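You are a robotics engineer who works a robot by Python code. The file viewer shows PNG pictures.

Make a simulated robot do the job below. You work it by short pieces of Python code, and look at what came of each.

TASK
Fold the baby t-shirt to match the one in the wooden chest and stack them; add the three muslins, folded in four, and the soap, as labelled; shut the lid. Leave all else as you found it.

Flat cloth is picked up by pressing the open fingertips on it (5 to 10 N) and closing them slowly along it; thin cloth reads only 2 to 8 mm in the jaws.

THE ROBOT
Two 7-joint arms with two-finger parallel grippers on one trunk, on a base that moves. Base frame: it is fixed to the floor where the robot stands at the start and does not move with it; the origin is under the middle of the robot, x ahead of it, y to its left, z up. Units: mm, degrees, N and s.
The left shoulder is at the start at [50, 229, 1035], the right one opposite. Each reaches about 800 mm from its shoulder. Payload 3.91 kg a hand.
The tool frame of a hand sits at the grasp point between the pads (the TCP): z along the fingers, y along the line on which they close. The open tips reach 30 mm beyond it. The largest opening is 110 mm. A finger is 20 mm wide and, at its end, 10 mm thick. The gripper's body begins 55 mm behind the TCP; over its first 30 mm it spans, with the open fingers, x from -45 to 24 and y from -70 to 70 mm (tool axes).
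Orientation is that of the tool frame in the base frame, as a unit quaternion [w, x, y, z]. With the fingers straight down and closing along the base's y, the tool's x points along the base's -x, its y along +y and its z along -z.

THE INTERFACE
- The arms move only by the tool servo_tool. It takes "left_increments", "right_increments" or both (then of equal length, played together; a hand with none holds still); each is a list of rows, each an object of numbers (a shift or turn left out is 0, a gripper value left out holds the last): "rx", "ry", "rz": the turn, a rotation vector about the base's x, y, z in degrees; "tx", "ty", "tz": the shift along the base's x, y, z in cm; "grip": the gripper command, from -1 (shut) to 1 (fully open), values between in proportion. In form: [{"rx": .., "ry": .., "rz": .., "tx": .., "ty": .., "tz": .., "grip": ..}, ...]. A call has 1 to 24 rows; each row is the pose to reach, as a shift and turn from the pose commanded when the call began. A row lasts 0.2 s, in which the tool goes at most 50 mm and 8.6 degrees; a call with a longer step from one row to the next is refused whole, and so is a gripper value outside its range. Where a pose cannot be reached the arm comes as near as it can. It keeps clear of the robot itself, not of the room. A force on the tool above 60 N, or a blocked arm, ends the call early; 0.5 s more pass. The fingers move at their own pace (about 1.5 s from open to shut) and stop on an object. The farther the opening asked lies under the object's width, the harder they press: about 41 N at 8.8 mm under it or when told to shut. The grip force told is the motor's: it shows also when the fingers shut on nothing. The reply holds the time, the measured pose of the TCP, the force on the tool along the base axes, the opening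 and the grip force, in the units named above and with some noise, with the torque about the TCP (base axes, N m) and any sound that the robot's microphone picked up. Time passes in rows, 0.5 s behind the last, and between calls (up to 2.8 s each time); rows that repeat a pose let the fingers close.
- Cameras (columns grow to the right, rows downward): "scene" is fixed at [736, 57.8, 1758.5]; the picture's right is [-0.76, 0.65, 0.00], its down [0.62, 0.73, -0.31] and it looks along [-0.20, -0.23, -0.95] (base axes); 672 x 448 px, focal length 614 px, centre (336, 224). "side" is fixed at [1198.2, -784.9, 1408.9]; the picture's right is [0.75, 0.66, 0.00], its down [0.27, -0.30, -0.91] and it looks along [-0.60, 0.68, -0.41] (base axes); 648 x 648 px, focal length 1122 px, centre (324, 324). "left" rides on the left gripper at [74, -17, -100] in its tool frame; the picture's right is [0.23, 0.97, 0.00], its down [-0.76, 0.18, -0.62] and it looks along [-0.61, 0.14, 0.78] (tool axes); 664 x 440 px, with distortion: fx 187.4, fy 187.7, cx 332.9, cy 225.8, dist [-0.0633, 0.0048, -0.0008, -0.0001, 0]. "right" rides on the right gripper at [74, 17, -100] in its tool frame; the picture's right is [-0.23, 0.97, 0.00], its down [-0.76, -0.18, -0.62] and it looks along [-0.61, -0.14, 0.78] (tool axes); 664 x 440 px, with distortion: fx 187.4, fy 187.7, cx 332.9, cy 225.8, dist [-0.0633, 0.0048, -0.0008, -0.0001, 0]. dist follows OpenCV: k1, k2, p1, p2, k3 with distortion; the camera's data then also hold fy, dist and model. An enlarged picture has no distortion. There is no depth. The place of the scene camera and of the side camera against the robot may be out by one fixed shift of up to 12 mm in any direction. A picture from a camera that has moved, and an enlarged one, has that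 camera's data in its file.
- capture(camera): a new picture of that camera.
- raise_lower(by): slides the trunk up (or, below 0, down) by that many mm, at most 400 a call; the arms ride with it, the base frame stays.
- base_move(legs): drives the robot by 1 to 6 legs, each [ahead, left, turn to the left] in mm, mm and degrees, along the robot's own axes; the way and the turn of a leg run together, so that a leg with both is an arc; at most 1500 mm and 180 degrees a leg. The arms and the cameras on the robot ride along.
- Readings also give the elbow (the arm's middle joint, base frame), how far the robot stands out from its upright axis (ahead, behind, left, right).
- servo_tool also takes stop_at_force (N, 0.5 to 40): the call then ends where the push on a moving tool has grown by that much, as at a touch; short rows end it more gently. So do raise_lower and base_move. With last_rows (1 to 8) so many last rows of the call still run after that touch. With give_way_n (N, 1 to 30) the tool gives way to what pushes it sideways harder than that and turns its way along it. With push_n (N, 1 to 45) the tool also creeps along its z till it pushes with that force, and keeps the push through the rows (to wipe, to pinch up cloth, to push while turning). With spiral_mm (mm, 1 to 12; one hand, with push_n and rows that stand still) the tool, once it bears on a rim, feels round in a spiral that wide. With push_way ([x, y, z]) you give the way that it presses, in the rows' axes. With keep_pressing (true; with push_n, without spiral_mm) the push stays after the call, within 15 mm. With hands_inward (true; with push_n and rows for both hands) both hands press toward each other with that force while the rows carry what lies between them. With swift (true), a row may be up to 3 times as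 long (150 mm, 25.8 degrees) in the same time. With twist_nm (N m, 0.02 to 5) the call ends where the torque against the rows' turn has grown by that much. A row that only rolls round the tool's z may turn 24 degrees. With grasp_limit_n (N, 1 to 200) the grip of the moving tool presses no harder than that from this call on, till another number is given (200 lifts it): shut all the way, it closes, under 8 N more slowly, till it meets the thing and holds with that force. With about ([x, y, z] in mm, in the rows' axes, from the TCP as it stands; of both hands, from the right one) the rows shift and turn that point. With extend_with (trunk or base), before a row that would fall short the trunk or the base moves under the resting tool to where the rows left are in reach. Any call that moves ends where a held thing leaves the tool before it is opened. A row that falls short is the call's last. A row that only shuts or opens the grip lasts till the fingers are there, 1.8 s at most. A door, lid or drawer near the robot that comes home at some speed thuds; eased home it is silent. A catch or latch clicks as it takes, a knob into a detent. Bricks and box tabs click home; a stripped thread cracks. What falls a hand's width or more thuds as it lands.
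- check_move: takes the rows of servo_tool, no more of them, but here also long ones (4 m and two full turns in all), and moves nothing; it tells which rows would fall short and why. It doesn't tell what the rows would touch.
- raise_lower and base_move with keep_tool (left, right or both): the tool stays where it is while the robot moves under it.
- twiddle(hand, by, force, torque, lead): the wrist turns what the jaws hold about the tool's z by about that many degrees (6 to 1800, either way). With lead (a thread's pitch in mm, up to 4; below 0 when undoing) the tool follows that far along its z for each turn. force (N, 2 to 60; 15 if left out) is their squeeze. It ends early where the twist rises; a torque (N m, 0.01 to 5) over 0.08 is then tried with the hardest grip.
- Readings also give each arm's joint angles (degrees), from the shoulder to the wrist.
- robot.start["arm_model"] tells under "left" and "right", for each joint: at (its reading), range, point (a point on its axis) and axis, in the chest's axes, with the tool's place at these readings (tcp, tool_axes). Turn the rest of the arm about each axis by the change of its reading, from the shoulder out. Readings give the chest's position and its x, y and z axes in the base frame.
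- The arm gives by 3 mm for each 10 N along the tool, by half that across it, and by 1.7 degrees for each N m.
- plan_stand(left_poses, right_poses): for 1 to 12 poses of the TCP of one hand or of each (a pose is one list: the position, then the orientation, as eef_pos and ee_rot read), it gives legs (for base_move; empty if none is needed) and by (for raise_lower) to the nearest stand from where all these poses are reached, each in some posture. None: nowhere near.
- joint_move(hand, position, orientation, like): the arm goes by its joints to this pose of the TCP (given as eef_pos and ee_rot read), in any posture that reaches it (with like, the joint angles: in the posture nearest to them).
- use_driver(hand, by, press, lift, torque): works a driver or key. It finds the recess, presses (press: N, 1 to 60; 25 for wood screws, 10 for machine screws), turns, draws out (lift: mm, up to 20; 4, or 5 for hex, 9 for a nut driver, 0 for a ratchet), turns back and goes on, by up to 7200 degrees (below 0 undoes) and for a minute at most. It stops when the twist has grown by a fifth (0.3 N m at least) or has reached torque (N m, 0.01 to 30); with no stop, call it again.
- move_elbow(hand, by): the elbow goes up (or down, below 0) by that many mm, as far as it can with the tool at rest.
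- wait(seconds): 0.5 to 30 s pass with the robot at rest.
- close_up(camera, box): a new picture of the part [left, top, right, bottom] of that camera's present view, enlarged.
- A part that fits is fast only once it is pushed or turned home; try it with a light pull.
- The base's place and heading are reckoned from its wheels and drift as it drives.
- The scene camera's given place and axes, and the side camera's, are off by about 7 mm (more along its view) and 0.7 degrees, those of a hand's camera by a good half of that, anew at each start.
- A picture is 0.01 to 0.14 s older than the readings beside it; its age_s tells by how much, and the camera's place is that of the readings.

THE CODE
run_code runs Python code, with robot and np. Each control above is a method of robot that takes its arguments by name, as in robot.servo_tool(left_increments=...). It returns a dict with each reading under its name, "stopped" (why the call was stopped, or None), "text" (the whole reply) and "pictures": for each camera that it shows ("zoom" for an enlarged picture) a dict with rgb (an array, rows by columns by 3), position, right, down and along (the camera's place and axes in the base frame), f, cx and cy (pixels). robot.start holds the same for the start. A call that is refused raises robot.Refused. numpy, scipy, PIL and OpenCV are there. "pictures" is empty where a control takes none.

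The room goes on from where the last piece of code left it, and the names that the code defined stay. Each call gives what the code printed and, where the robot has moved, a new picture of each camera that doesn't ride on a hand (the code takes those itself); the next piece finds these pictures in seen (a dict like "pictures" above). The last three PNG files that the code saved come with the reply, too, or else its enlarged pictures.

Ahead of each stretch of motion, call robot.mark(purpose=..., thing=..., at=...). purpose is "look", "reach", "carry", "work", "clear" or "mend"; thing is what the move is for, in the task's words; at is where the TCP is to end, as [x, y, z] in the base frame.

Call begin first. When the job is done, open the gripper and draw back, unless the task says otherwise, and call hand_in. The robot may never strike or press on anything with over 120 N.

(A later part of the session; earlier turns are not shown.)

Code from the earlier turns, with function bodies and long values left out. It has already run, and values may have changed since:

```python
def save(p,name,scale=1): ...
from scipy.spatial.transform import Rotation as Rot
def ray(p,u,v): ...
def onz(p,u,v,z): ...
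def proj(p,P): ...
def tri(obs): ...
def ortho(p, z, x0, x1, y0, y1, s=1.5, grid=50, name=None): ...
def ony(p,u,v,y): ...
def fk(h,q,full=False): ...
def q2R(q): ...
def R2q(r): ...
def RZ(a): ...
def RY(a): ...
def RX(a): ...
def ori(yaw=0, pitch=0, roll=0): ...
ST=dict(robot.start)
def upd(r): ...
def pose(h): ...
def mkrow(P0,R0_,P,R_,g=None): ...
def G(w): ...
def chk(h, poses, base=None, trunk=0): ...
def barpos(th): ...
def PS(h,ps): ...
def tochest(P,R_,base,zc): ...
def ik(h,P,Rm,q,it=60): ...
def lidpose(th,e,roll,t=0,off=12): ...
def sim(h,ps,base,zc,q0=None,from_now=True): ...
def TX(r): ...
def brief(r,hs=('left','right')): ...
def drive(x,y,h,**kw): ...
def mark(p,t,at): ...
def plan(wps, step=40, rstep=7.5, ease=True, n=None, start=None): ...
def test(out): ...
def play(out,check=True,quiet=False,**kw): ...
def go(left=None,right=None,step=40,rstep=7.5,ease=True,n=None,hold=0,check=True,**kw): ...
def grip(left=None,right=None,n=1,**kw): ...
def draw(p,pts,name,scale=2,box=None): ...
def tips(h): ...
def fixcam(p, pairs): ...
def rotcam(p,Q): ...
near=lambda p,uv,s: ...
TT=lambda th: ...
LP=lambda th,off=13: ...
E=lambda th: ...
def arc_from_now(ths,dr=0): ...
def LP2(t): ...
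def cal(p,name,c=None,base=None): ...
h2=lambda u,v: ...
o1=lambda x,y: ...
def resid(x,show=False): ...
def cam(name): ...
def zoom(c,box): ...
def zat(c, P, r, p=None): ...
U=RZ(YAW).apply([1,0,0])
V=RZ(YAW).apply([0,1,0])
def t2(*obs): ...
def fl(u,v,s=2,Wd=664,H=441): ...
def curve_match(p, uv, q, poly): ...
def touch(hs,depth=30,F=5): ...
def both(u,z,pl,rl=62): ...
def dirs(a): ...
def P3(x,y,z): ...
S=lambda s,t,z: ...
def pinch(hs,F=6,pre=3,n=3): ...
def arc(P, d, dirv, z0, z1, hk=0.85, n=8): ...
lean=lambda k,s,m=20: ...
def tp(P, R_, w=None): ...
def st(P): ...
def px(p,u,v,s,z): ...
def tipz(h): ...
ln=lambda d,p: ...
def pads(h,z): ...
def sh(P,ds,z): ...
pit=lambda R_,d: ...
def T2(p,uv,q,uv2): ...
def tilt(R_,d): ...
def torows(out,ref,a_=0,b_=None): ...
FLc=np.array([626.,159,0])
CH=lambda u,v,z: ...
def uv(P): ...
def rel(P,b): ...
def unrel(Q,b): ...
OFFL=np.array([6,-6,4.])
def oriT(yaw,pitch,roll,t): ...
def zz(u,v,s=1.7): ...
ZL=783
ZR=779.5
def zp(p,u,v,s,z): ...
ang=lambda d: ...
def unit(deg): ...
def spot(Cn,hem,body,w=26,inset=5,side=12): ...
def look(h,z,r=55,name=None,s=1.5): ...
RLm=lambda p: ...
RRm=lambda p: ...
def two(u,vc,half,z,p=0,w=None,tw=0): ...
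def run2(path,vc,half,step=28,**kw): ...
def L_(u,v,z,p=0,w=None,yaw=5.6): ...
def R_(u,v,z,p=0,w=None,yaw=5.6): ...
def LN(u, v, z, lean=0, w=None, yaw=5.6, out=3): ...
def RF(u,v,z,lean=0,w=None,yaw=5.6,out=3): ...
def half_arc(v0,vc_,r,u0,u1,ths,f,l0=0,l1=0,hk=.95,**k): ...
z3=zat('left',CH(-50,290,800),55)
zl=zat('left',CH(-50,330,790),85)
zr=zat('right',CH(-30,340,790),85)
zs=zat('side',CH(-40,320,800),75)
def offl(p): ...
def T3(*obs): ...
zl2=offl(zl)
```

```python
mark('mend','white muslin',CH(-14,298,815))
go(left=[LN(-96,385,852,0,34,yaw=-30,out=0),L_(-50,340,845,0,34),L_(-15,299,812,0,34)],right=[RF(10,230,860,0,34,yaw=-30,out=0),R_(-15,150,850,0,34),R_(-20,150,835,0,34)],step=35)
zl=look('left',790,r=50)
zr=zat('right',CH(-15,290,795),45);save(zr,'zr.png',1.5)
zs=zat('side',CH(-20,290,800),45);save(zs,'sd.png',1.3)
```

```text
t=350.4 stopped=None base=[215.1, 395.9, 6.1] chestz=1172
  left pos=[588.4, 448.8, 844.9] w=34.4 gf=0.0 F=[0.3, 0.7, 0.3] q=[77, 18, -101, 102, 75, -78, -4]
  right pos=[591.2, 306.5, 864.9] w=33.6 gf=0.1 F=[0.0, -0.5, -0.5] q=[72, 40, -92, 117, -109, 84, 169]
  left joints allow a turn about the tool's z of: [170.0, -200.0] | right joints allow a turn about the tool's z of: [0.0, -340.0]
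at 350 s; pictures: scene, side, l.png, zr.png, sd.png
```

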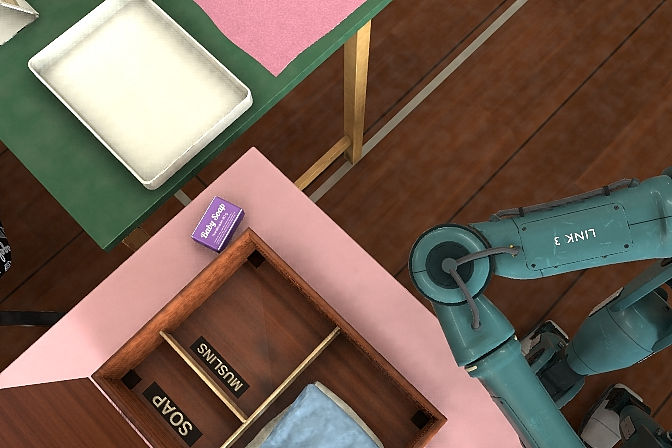

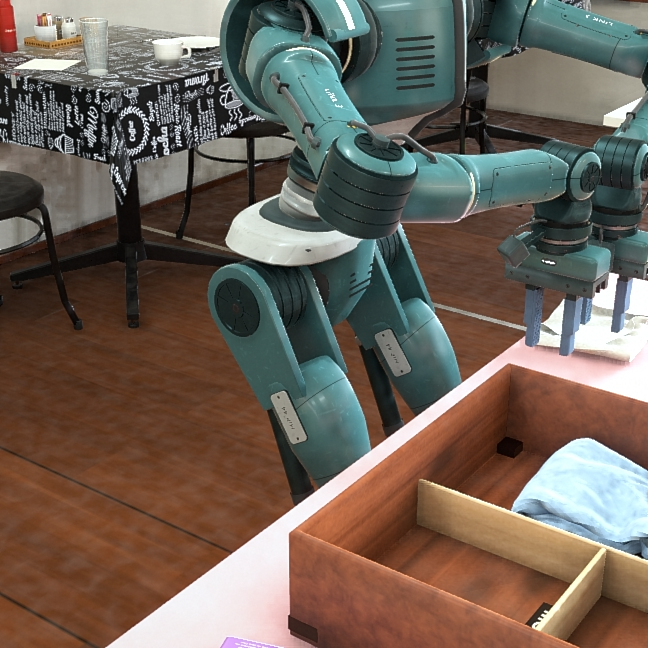

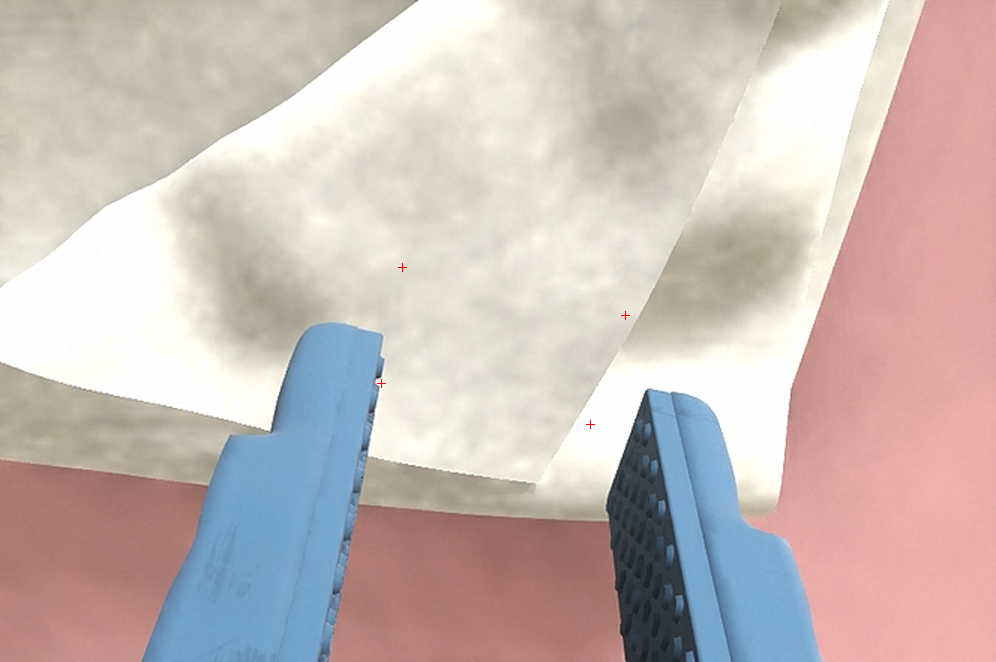

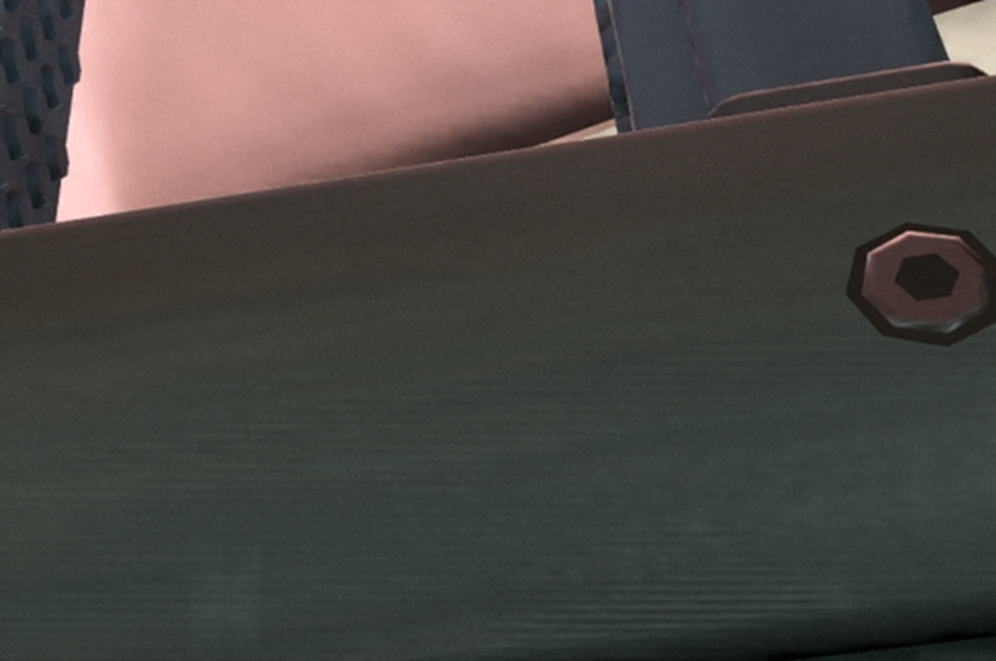

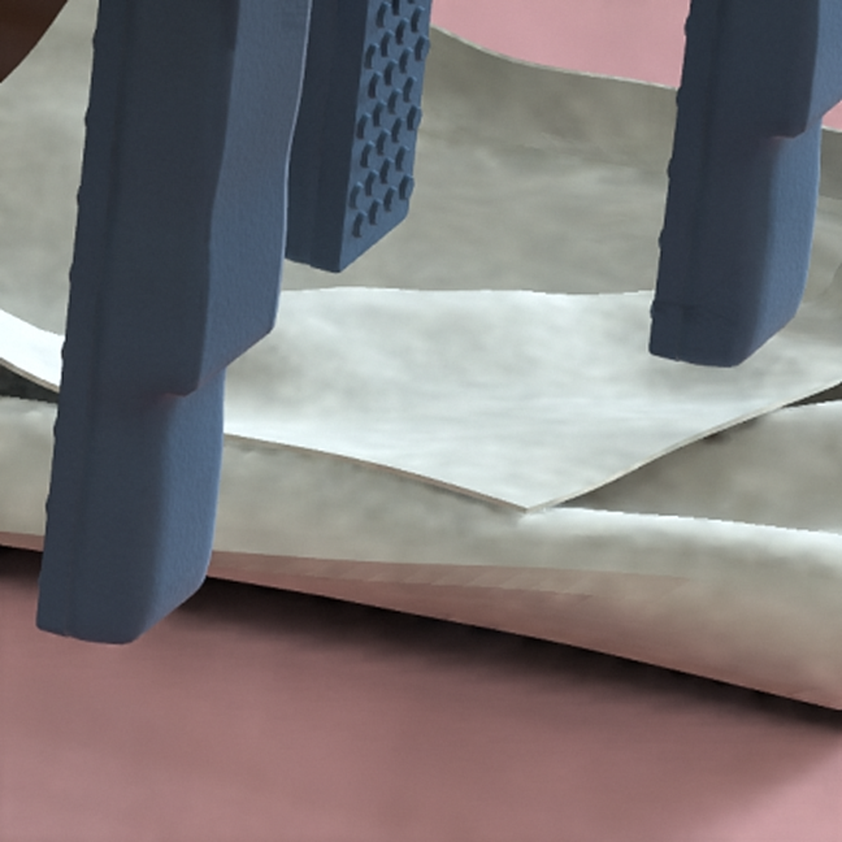

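```python
go(left=[L_(-10,297,798,0,34,yaw=0),L_(-10,297,786,0,34,yaw=0)],step=12)
zl=look('left',790,r=45)
zs=zat('side',CH(-10,290,795),35);save(zs,'sd.png',1.3)
```

```text
t=351.7 stopped=None base=[215.1, 395.9, 6.1] chestz=1172
  left pos=[592.5, 447.4, 820.3] w=34.4 gf=0.1 F=[-0.3, 0.5, 0.3] q=[75, 17, -103, 99, 73, -76, -10]
  left joints allow a turn about the tool's z of: [160.0, -210.0]
at 352 s; pictures: scene, side, l.png, sd.png
```

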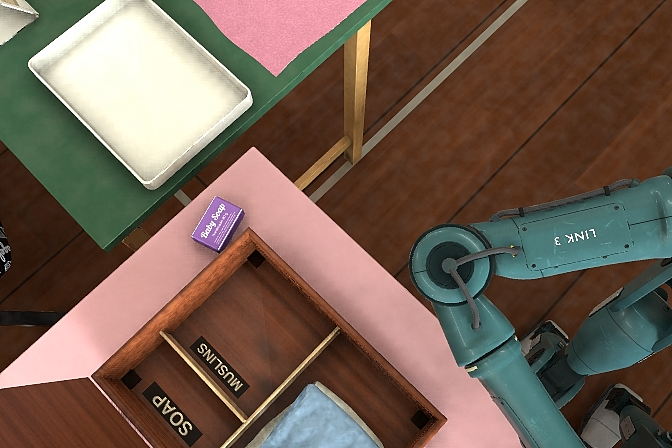

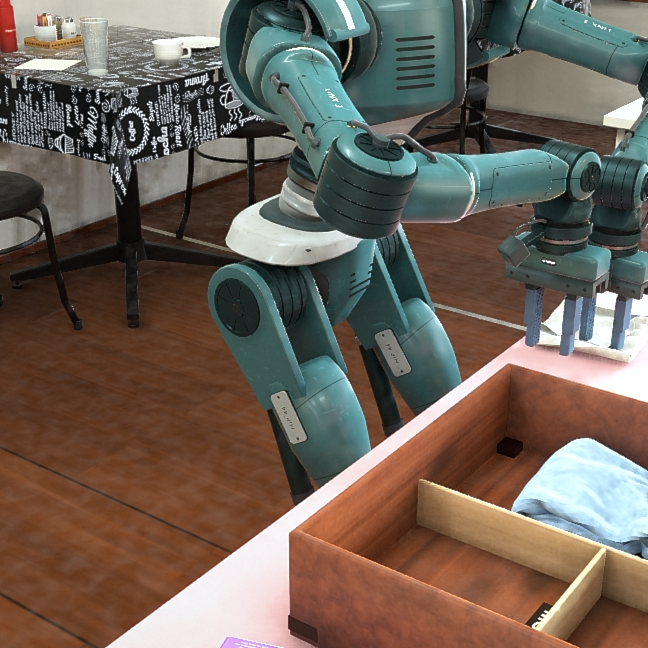

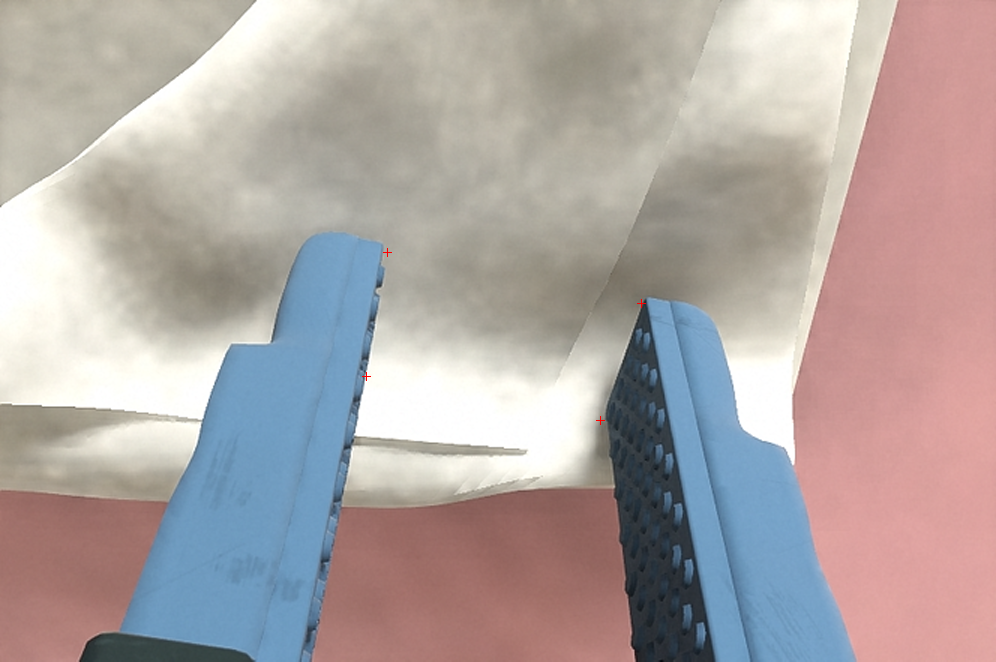

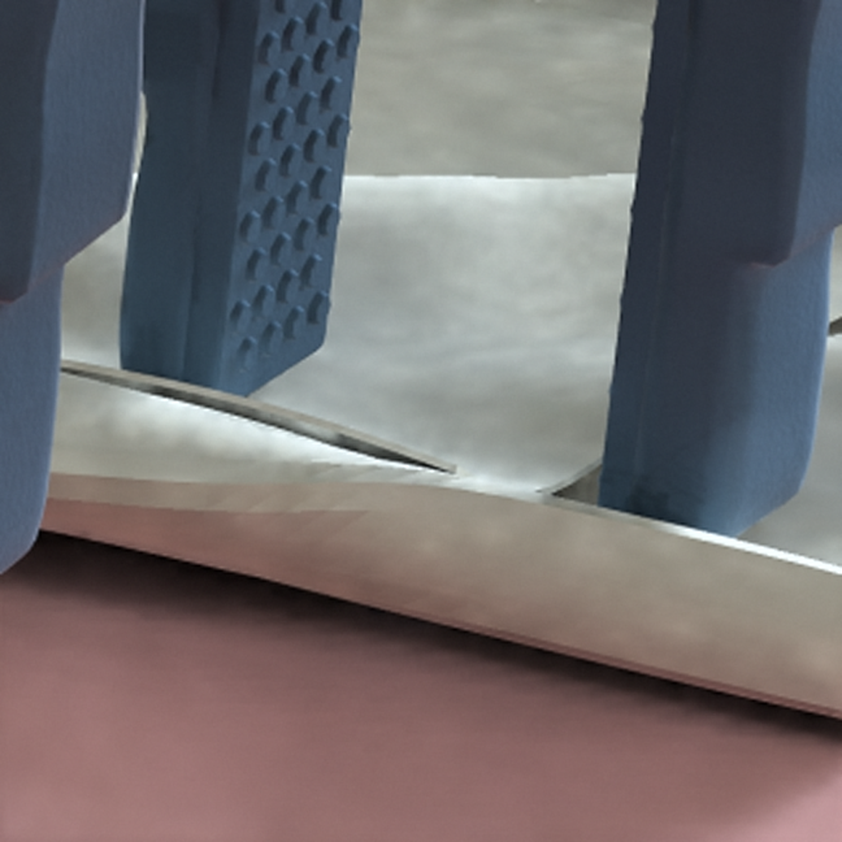

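```python
grip(left=0)
zl=look('left',790,r=45)
zs=zat('side',CH(-10,290,795),35);save(zs,'sd.png',1.3)
```

```text
t=353.0 stopped=None base=[215.1, 395.9, 6.1] chestz=1172
  left pos=[592.0, 447.2, 821.5] w=1.7 gf=41.4 F=[-0.6, 0.6, 1.6] q=[75, 17, -103, 99, 73, -76, -10]
  left joints allow a turn about the tool's z of: [160.0, -210.0]
at 353 s; pictures: scene, side, l.png, sd.png
```

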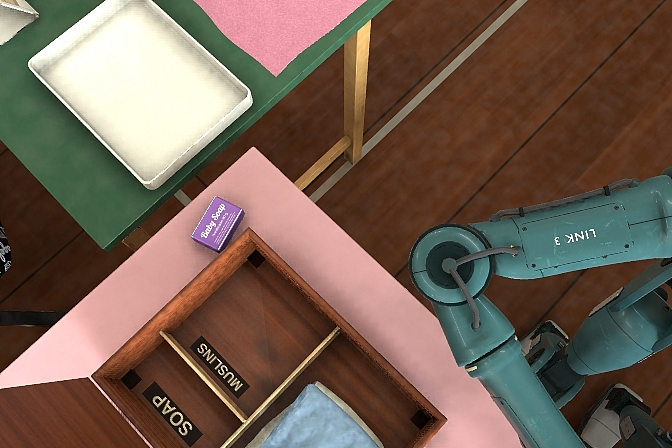

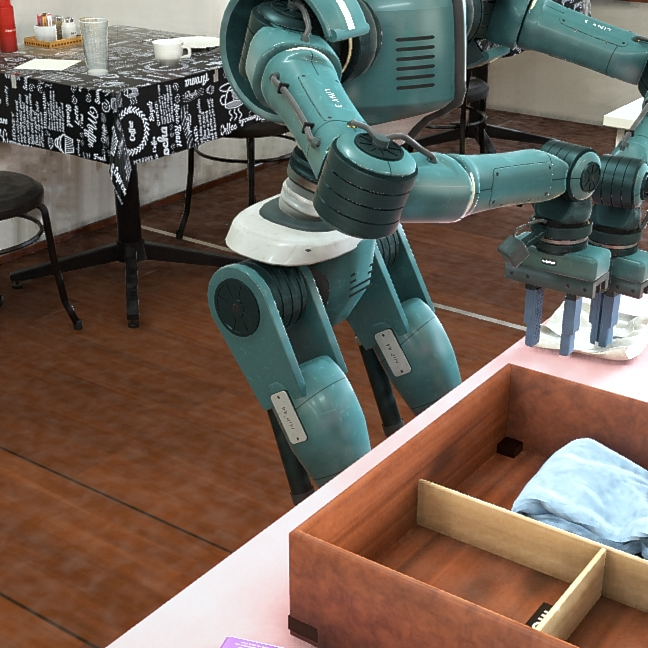

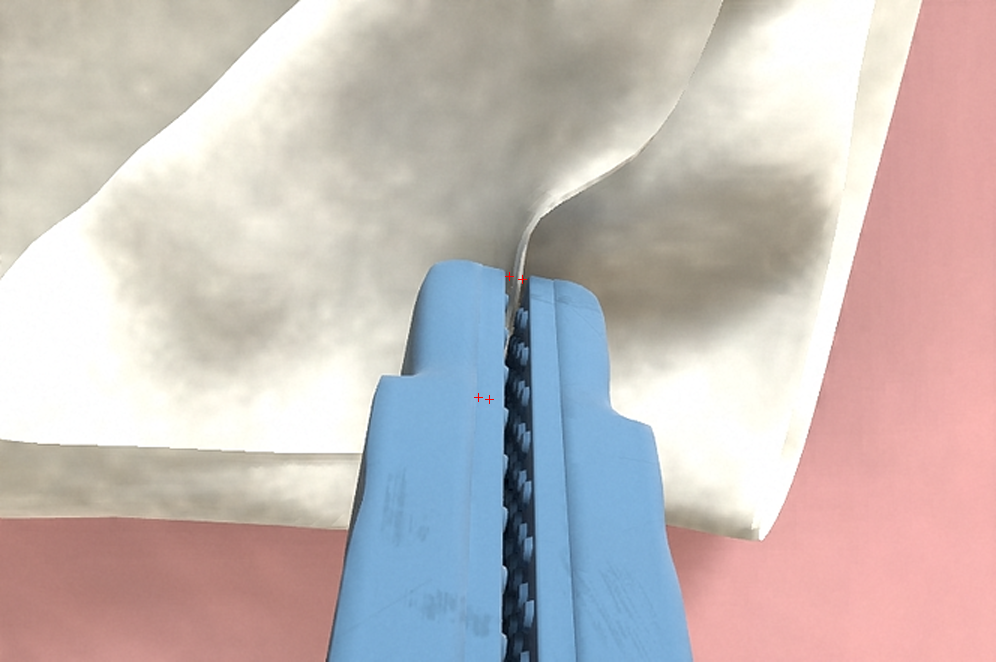

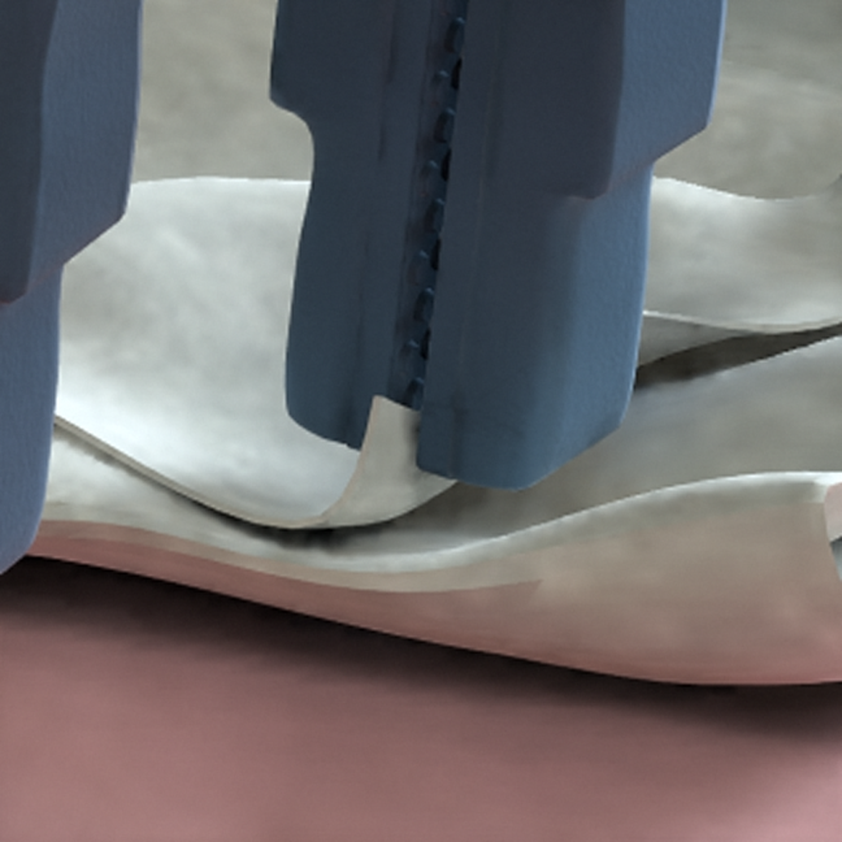

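```python
def LY(u,v,z,yaw,lean=0,w=None):
    R0=Rot.from_rotvec(U*np.radians(-lean))*ori(yaw,0,-90)
    return tp(CH(u,v,z+30)+OFFL,R0,w)
wp=[]
for th in (25,55,90,125,155,180):
    t=np.radians(th);f=(1-np.cos(t))/2
    wp.append(LY(-10-81*f,297+83*f,788+52*np.sin(t)+12*th/180,-80*th/180,14*(th/180)**2))
mark('mend','white muslin',CH(-91,380,830))
go(left=wp,step=18)
zl=zat('left',CH(-60,345,790),80);save(zl,'zl.png',1.7)
zs=zat('side',CH(-45,330,800),70);save(zs,'sd.png',1.5)
```

```text
t=355.9 stopped=None base=[215.1, 395.9, 6.1] chestz=1172
  left pos=[503.9, 529.9, 832.2] w=1.7 gf=41.3 F=[-0.1, 0.1, -0.1] q=[79, 44, -113, 127, 65, -57, -87]
  left joints allow a turn about the tool's z of: [100.0, -310.0]
at 356 s; pictures: scene, side, zl.png, sd.png
```

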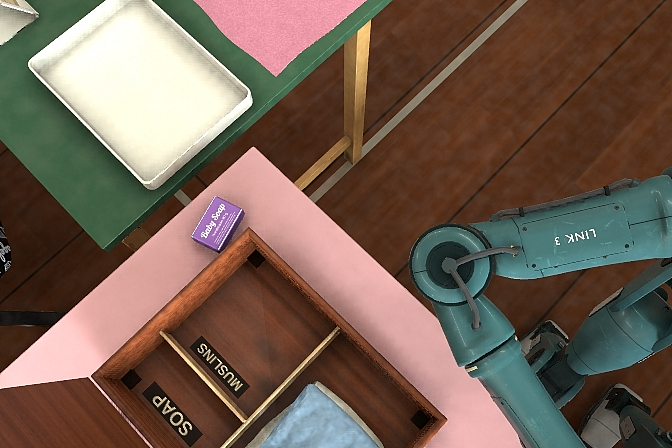

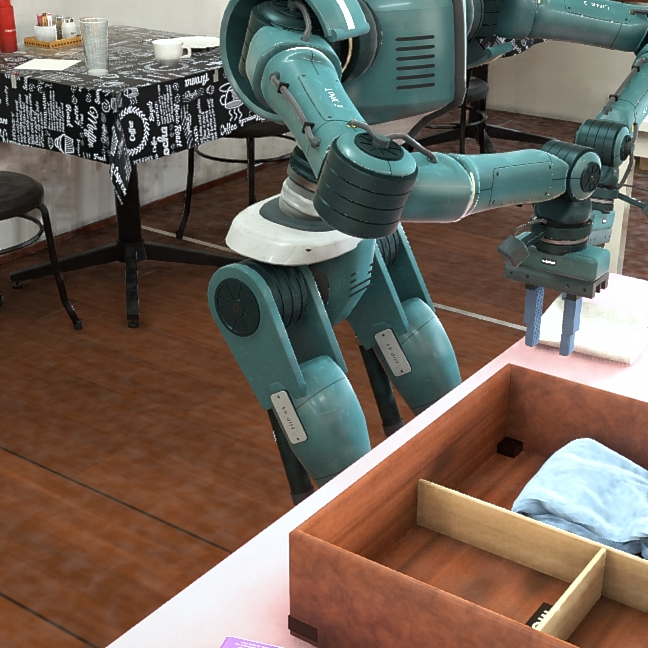

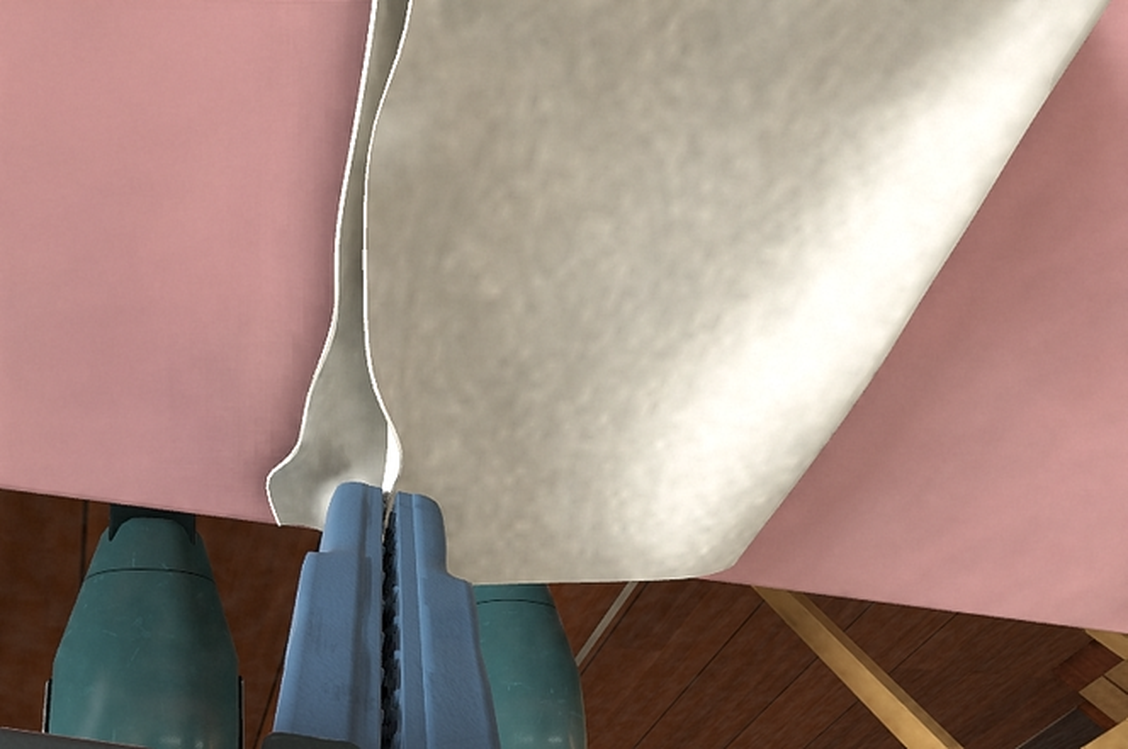

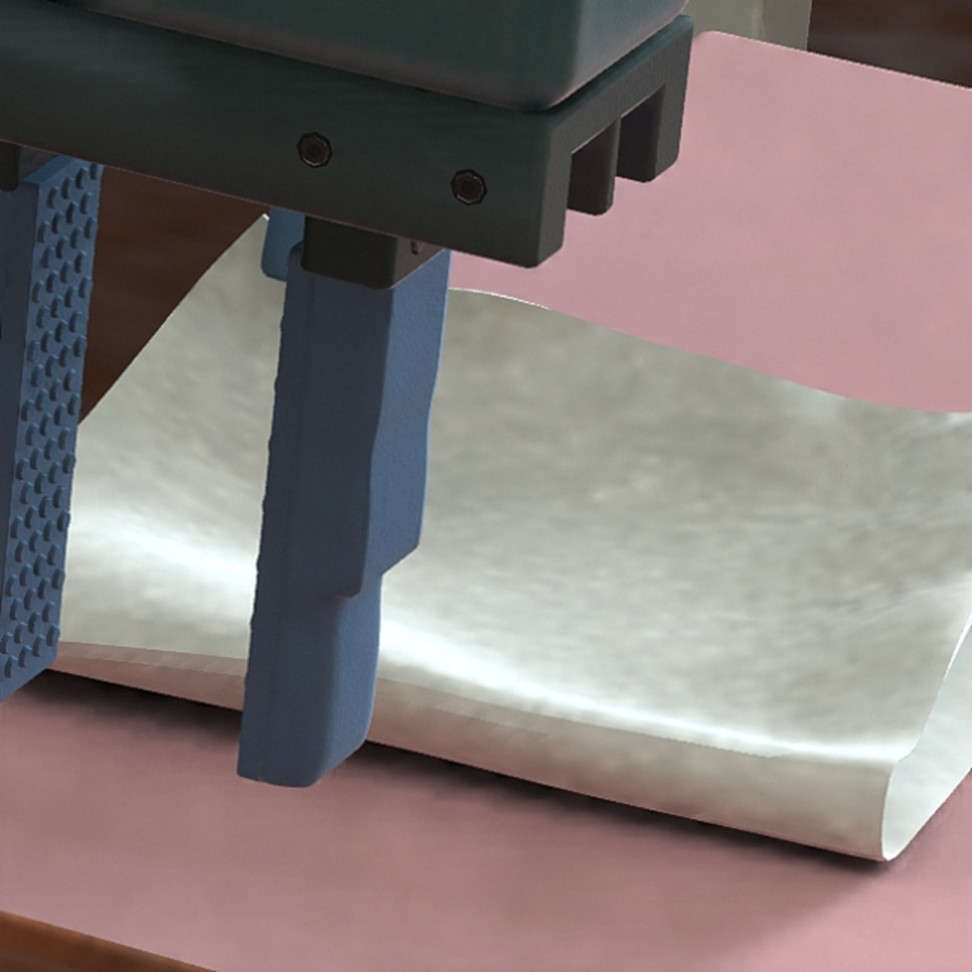

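```python
mark('clear','white muslin',CH(-91,392,880))
go(left=[LY(-92,384,800,-80,14,14),LY(-92,392,803,-80,12,28),LY(-90,392,830,-70,6,40),LY(-70,385,860,-20,0,60)],step=14)
zl=zat('left',CH(-45,330,790),85);save(zl,'zl.png',1.7)
for bu in (-520,-560,-600):
  for p in (45,55):
    Bp=CH(bu,323,0);Bq=(Bp[0],Bp[1],5.6)
    for h,f,v in (('left',L_,376),('right',R_,271)):
        ps=[f(u,v,z,pp)[:2] for u,z,pp in [(-150,860,20),(-120,800,p),(-90,760,p),(-118,760,p),(-109,783,p),(-100,900,20),(-100,1030,5)]]
        s_=sim(h,ps,Bq,1173)
        print(bu,p,h,[(round(float(e),1),round(m)) for e,m,q in s_],np.round(s_[3][2]))
```

```text
t=358.6 stopped=None base=[215.1, 395.9, 6.1] chestz=1172
  left pos=[525.0, 529.3, 894.3] w=60.1 gf=0.0 F=[-0.3, 0.5, 0.0] q=[84, 36, -102, 126, 77, -80, -25]
  left joints allow a turn about the tool's z of: [150.0, -200.0]
-520 45 left [(0.0, 21), (0.0, 25), (0.0, 32), (0.0, 28), (0.0, 27), (0.0, 24), (0.0, 15)] [  61.   21. -114.  113.    6.  -87.   22.]
-520 45 right [(0.0, 1), (120.8, 0), (123.1, 0), (143.7, 0), (123.4, 0), (0.0, 3), (0.2, 2)] [  41.   28.  -94.  117. -164.   87.  172.]
-520 55 left [(0.0, 21), (0.1, 19), (0.1, 27), (0.1, 23), (0.0, 23), (0.0, 21), (0.1, 12)] [  57.   20. -117.  111.   -7.  -92.   25.]
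-520 55 right [(0.0, 1), (208.8, 0), (212.9, 0), (232.8, 0), (212.1, 0), (0.0, 1), (0.2, 2)] [  42.   30. -101.  120. -164.   88.  172.]
-560 45 left [(0.0, 28), (0.0, 31), (0.0, 36), (0.0, 34), (0.0, 33), (0.0, 27), (0.0, 15)] [  61.   22. -110.  107.    8.  -81.   17.]
-560 45 right [(0.0, 1), (92.1, 0), (95.2, 0), (114.6, 0), (95.0, 0), (0.0, 7), (0.1, 3)] [  44.   27.  -91.  110. -164.   82.  172.]
-560 55 left [(0.0, 28), (0.0, 25), (0.0, 32), (0.0, 30), (0.0, 29), (0.0, 25), (0.0, 13)] [  57.   21. -112.  106.   -6.  -85.   22.]
-560 55 right [(0.0, 1), (181.0, 0), (185.5, 0), (204.6, 0), (184.4, 0), (0.0, 6), (0.1, 4)] [  43.   28.  -97.  114. -164.   82.  172.]
-600 45 left [(0.0, 35), (0.0, 37), (0.0, 39), (0.0, 39), (0.0, 38), (0.0, 30), (0.0, 16)] [  62.   22. -106.  101.   10.  -76.   13.]
-600 45 right [(0.0, 3), (65.3, 0), (68.7, 0), (87.1, 0), (68.3, 0), (0.0, 12), (0.1, 7)] [  47.   25.  -90.  103. -164.   77.  172.]
-600 55 left [(0.0, 35), (0.0, 32), (0.0, 36), (0.0, 36), (0.0, 35), (0.0, 29), (0.0, 15)] [  58.   21. -109.  100.   -4.  -79.   18.]
-600 55 right [(0.0, 3), (154.5, 0), (159.4, 0), (177.6, 0), (158.0, 0), (0.0, 11), (0.1, 7)] [  45.   27.  -94.  106. -164.   77.  172.]
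at 359 s; pictures: scene, side, zl.png
```

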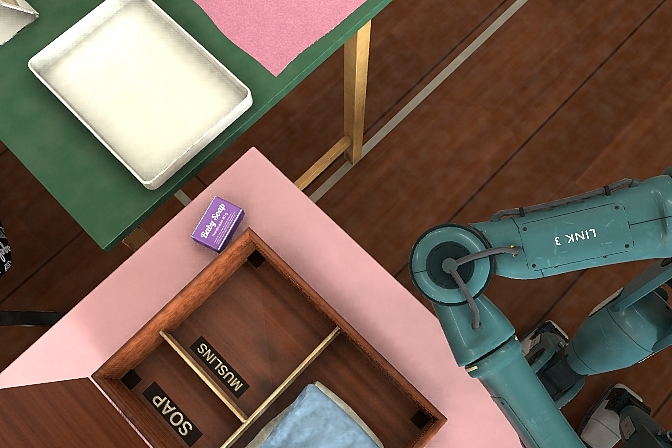

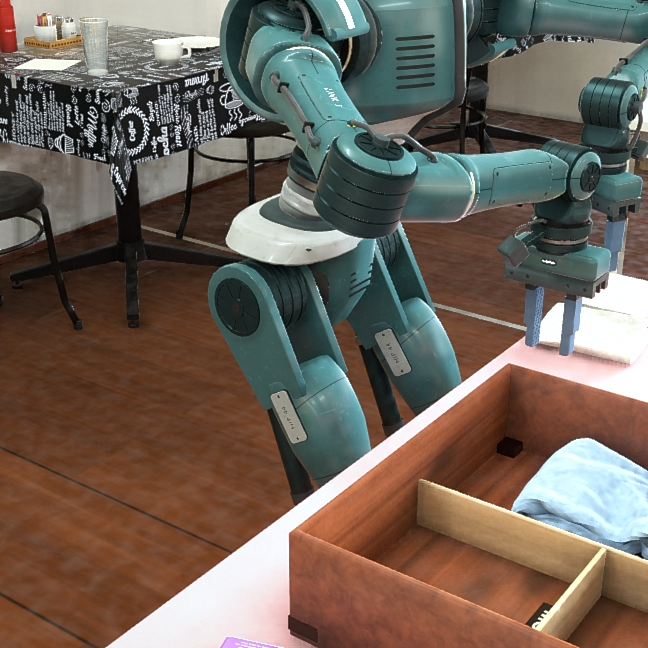

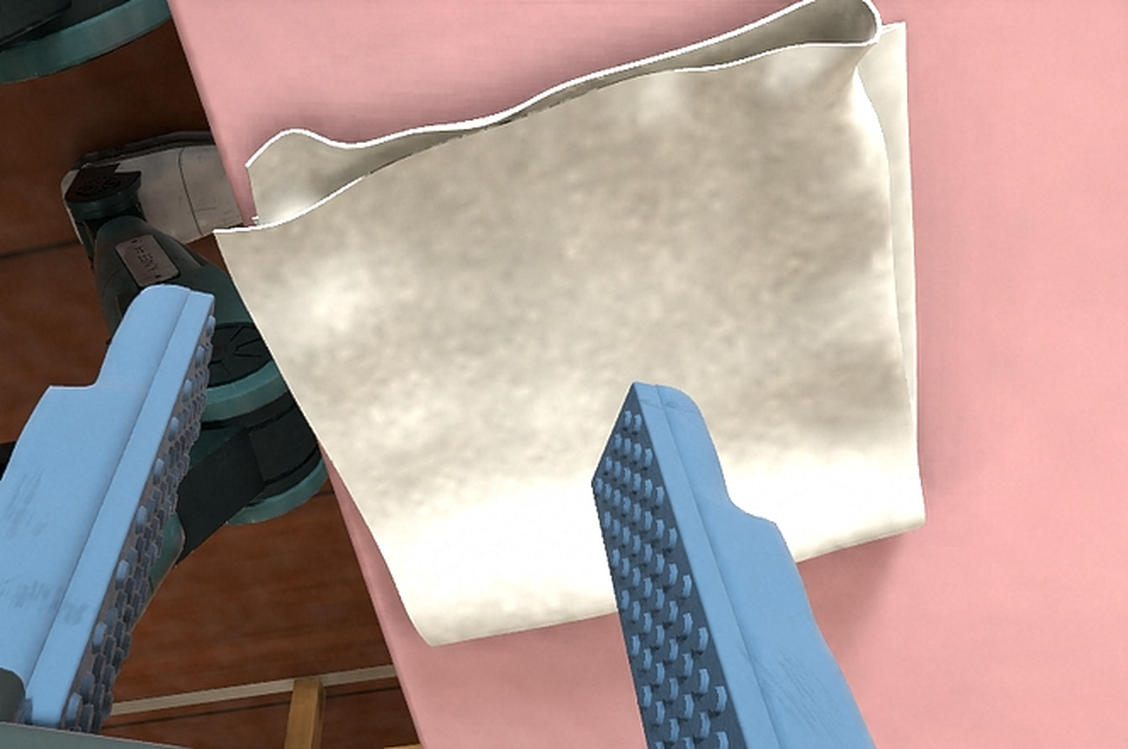

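```python
print(robot.start['right_joint angles'],robot.start['left_joint angles'])
Bp=CH(-560,323,0);Bq=(Bp[0],Bp[1],5.6)
ps=[R_(u,271,z,pp)[:2] for u,z,pp in [(-170,830,50),(-120,800,55),(-90,760,55),(-118,760,55),(-109,783,55),(-100,900,20),(-100,1030,5)]]
for e,m,q in sim('right',ps,Bq,1173,q0=np.array([60,22,-110,107,8,-81,17.])): print(round(float(e),1),round(m),np.round(q))
zl2=offl(zl)
print([uv(px(zl2,u,v,1.7,z)) for u,v,z in [(215,231,795),(430,645,785),(924,525,785),(905,22,781),(247,165,792),(210,110,779),(400,690,779)]])
```

```text
[152.4, 41.9, -118.7, 102.1, -44.6, 99.1, -128.0] [128.5, 34.7, -117.8, 69.7, 120.0, -97.1, 28.9]
0.0 16 [ 50.  26. -99. 125.  -4. -99.   8.]
0.0 27 [ 48.  26. -99. 113. -10. -88.   8.]
0.0 36 [ 46.  24. -97. 102. -12. -79.   9.]
0.0 32 [ 42.  25. -96. 106. -16. -83.   8.]
0.0 31 [ 42.  26. -93. 109. -14. -84.   4.]
0.0 15 [  61.   23.  -70.  110.   47. -100.  -16.]
0.2 3 [  81.   19.  -65.   97.   78. -112.  -18.]
[(-110, 394, 795), (-96, 259, 785), (39, 274, 785), (28, 399, 781), (-100, 404, 792), (-107, 413, 779), (-111, 235, 779)]
at 359 s; pictures: none, as the robot has not moved
```

```python
mark('reach','white muslin',CH(-115,272,800))
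drive(*Bq)
print(uv(tipz('left')-OFFL),uv(tipz('right')))
P,Rq,_=R_(-175,215,850,50)
def quat(R0): x,y,z,w=R0.as_quat();return [float(w),float(x),float(y),float(z)]
brief(robot.joint_move(hand='right',position=[float(x) for x in P],orientation=quat(Rq),like=[52,32,-97,125,0,-95,8]))
```

```text
t=360.3 stopped=None base=[39.2, 426.8, 5.7] chestz=1172
  left pos=[354.4, 557.3, 894.4] w=60.1 gf=0.0 F=[-0.3, 0.2, 0.2] q=[84, 36, -102, 125, 77, -80, -26]
  right pos=[418.8, 333.3, 865.2] w=33.6 gf=0.1 F=[-0.1, -0.4, -0.3] q=[72, 40, -92, 117, -109, 84, 168]
(-237, 429, 890) (-189, 194, 865)
t=365.5 stopped=None base=[40.9, 423.5, 5.3] chestz=1172
  left pos=[354.0, 557.5, 894.2] w=60.1 gf=0.1 F=[-0.2, 0.4, 0.0] q=[84, 36, -102, 126, 77, -80, -26]
  right pos=[408.0, 353.7, 869.3] w=33.6 gf=0.1 F=[0.3, 0.2, 1.6] q=[47, 38, -94, 135, -6, -96, 3]
at 366 s; pictures: scene, side
```

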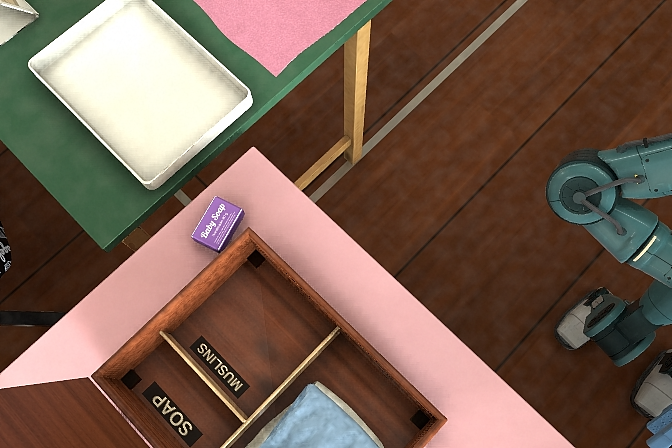

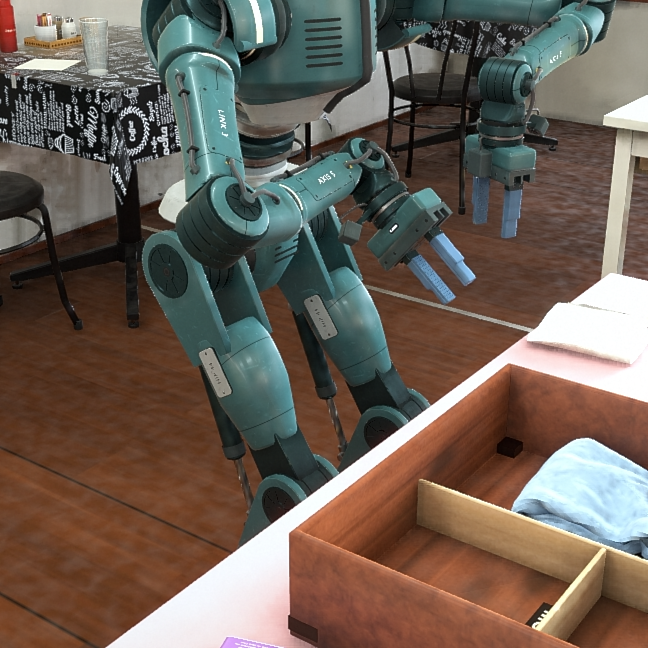

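```python
def SC(f,uf,v,zf,w,p=55,yaw=5.6):
    # pose by the upper fingertip
    n=np.array([np.cos(np.radians(p)),np.sin(np.radians(p))])
    return f(uf-w/2*n[0],v,zf-w/2*n[1],p,w,yaw)
go(left=[L_(-190,400,830,35,76),SC(L_,-115,377,830,76),SC(L_,-80,377,815,76)],right=[R_(-165,235,825,53,76),SC(R_,-110,272,828,76),SC(R_,-70,274,815,76)],step=35)
def ftip(h,z=None):
    P,R0=pose(h);w=ST[h+'_width']/2;x=R0.apply([1,0,0]);y=R0.apply([0,1,0]);T=P+30*R0.apply([0,0,1])
    y=y if y@U>0 else -y
    o=[T+w*y+10*x,T+w*y-10*x]
    return o if z is None else [np.r_[q[:2],z] for q in o]
zl=zat('left',CH(-90,370,790),70);draw(zl,ftip('left',790),'zl.png',1.5)
zr=zat('right',CH(-85,280,790),70);draw(zr,ftip('right',786),'zr.png',1.5)
zs=zat('side',CH(-90,320,790),90);save(zs,'sd.png',1.3)
```

```text
t=368.3 stopped=None base=[40.9, 423.5, 5.3] chestz=1172
  left pos=[469.7, 515.8, 804.9] w=76.0 gf=0.1 F=[-0.7, 0.3, -0.1] q=[68, 19, -119, 108, 2, -85, 28]
  right pos=[484.4, 420.7, 801.3] w=76.0 gf=0.2 F=[0.3, 0.1, 1.9] q=[46, 25, -94, 107, -11, -83, 5]
  left joints allow a turn about the tool's z of: [160.0, -140.0] | right joints allow a turn about the tool's z of: [180.0, -230.0]
at 368 s; pictures: scene, side, zl.png, zr.png, sd.png
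```

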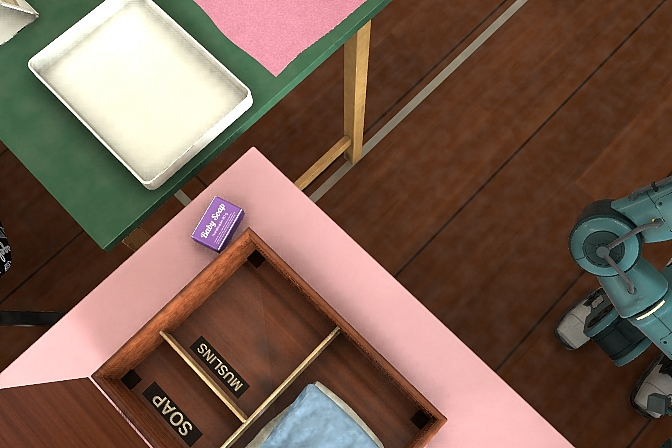

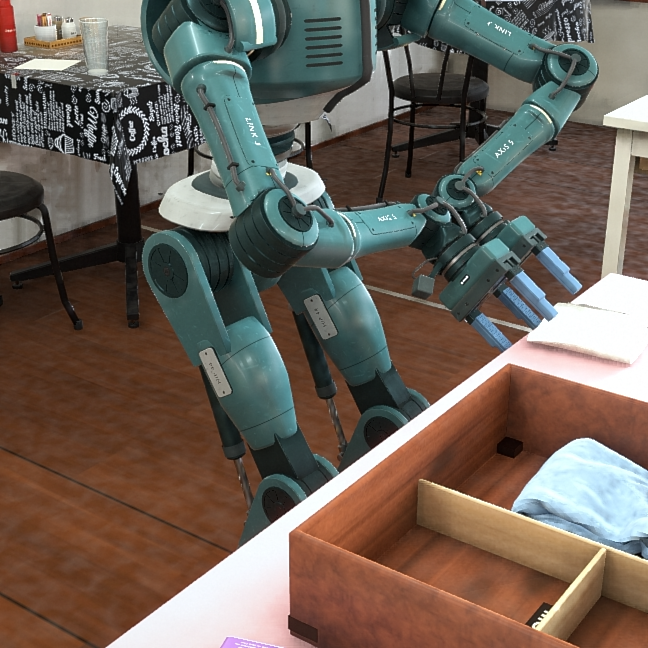

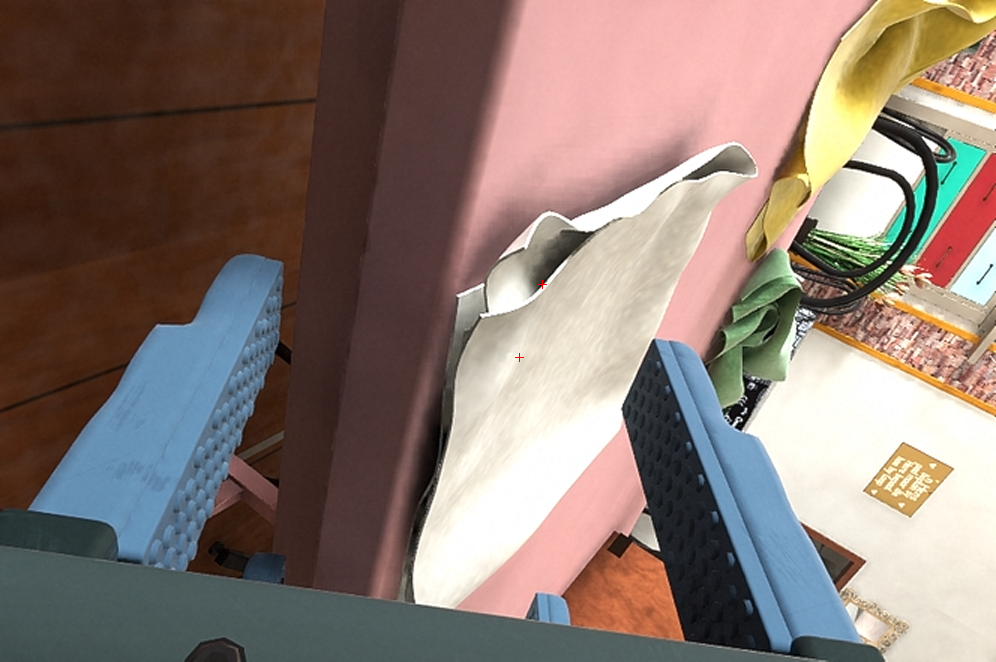

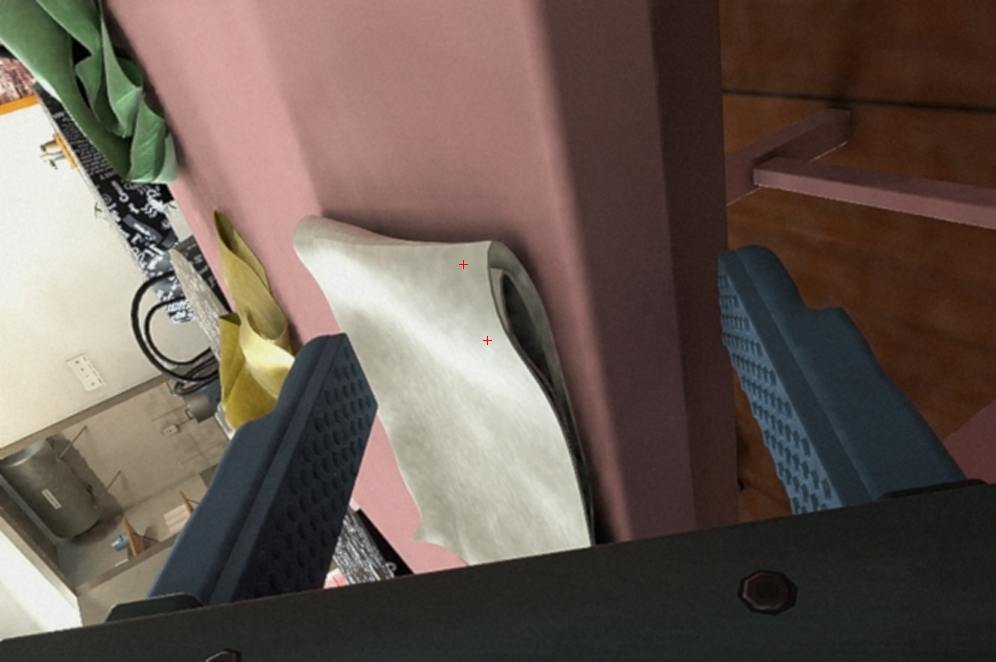

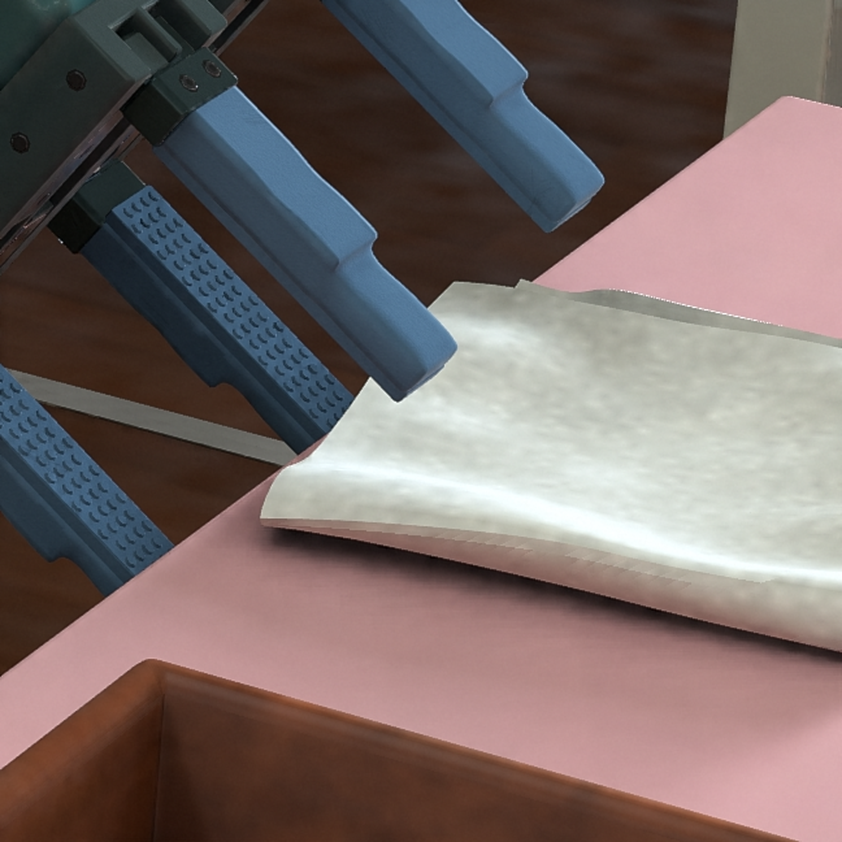

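```python
def onu(p,u_,v_,s,u0):
    o,d=ray(p,*zz(u_,v_,s));t=(u0-(o-FLc)@U)/(d@U);return uv(o+t*d)
zl2=offl(zl)
print('cams',uv(zl2['position']),uv(zr['position']))
for z in (777,779,781): print(z,'L edge',uv(px(zl2,455,260,1.5,z)),'low corner',uv(px(zl2,457,296,1.5,z+1)),'R edge',uv(px(zr,580,260,1.5,z)),'R hem',uv(px(zr,545,310,1.5,z+1)),uv(px(zr,497,243,1.5,z+8)))
print('L bands',[onu(zl2,a_,260,1.5,-107) for a_ in (450,365,302)],'R bands',[onu(zr,a_,260,1.5,-107) for a_ in (585,672,724)])
print([uv(q-OFFL) for q in ftip('left')],[uv(q) for q in ftip('right')])
print('tri low corner (L, side)',T3((zl2,483,316,1.5),(zs,455,282,1.3)),'R fold',T3((zr,495,243,1.5),(zs,261,520,1.3)))
```

```text
cams (-213, 454, 841) (-209, 203, 848)
777 L edge (-104, 395, 777) low corner (-102, 387, 778) R edge (-102, 260, 777) R hem (-86, 275, 778) (-86, 256, 785)
779 L edge (-108, 397, 779) low corner (-105, 389, 780) R edge (-105, 258, 779) R hem (-89, 273, 780) (-90, 255, 787)
781 L edge (-111, 399, 781) low corner (-109, 391, 782) R edge (-108, 257, 781) R hem (-93, 271, 782) (-94, 253, 789)
L bands [(-107, 396, 778), (-107, 387, 757), (-107, 378, 740)] R bands [(-107, 257, 779), (-107, 267, 759), (-107, 273, 745)]
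[(-80, 387, 815), (-80, 367, 815)] [(-69, 264, 815), (-69, 284, 815)]
tri low corner (L, side) ((np.float64(-114.9), np.float64(393.4), np.float64(791.4)), [0.2, 0.2]) R fold ((np.float64(-93.9), np.float64(252.7), np.float64(789.7)), [0.1, 0.1])
at 368 s; pictures: none, as the robot has not moved
```

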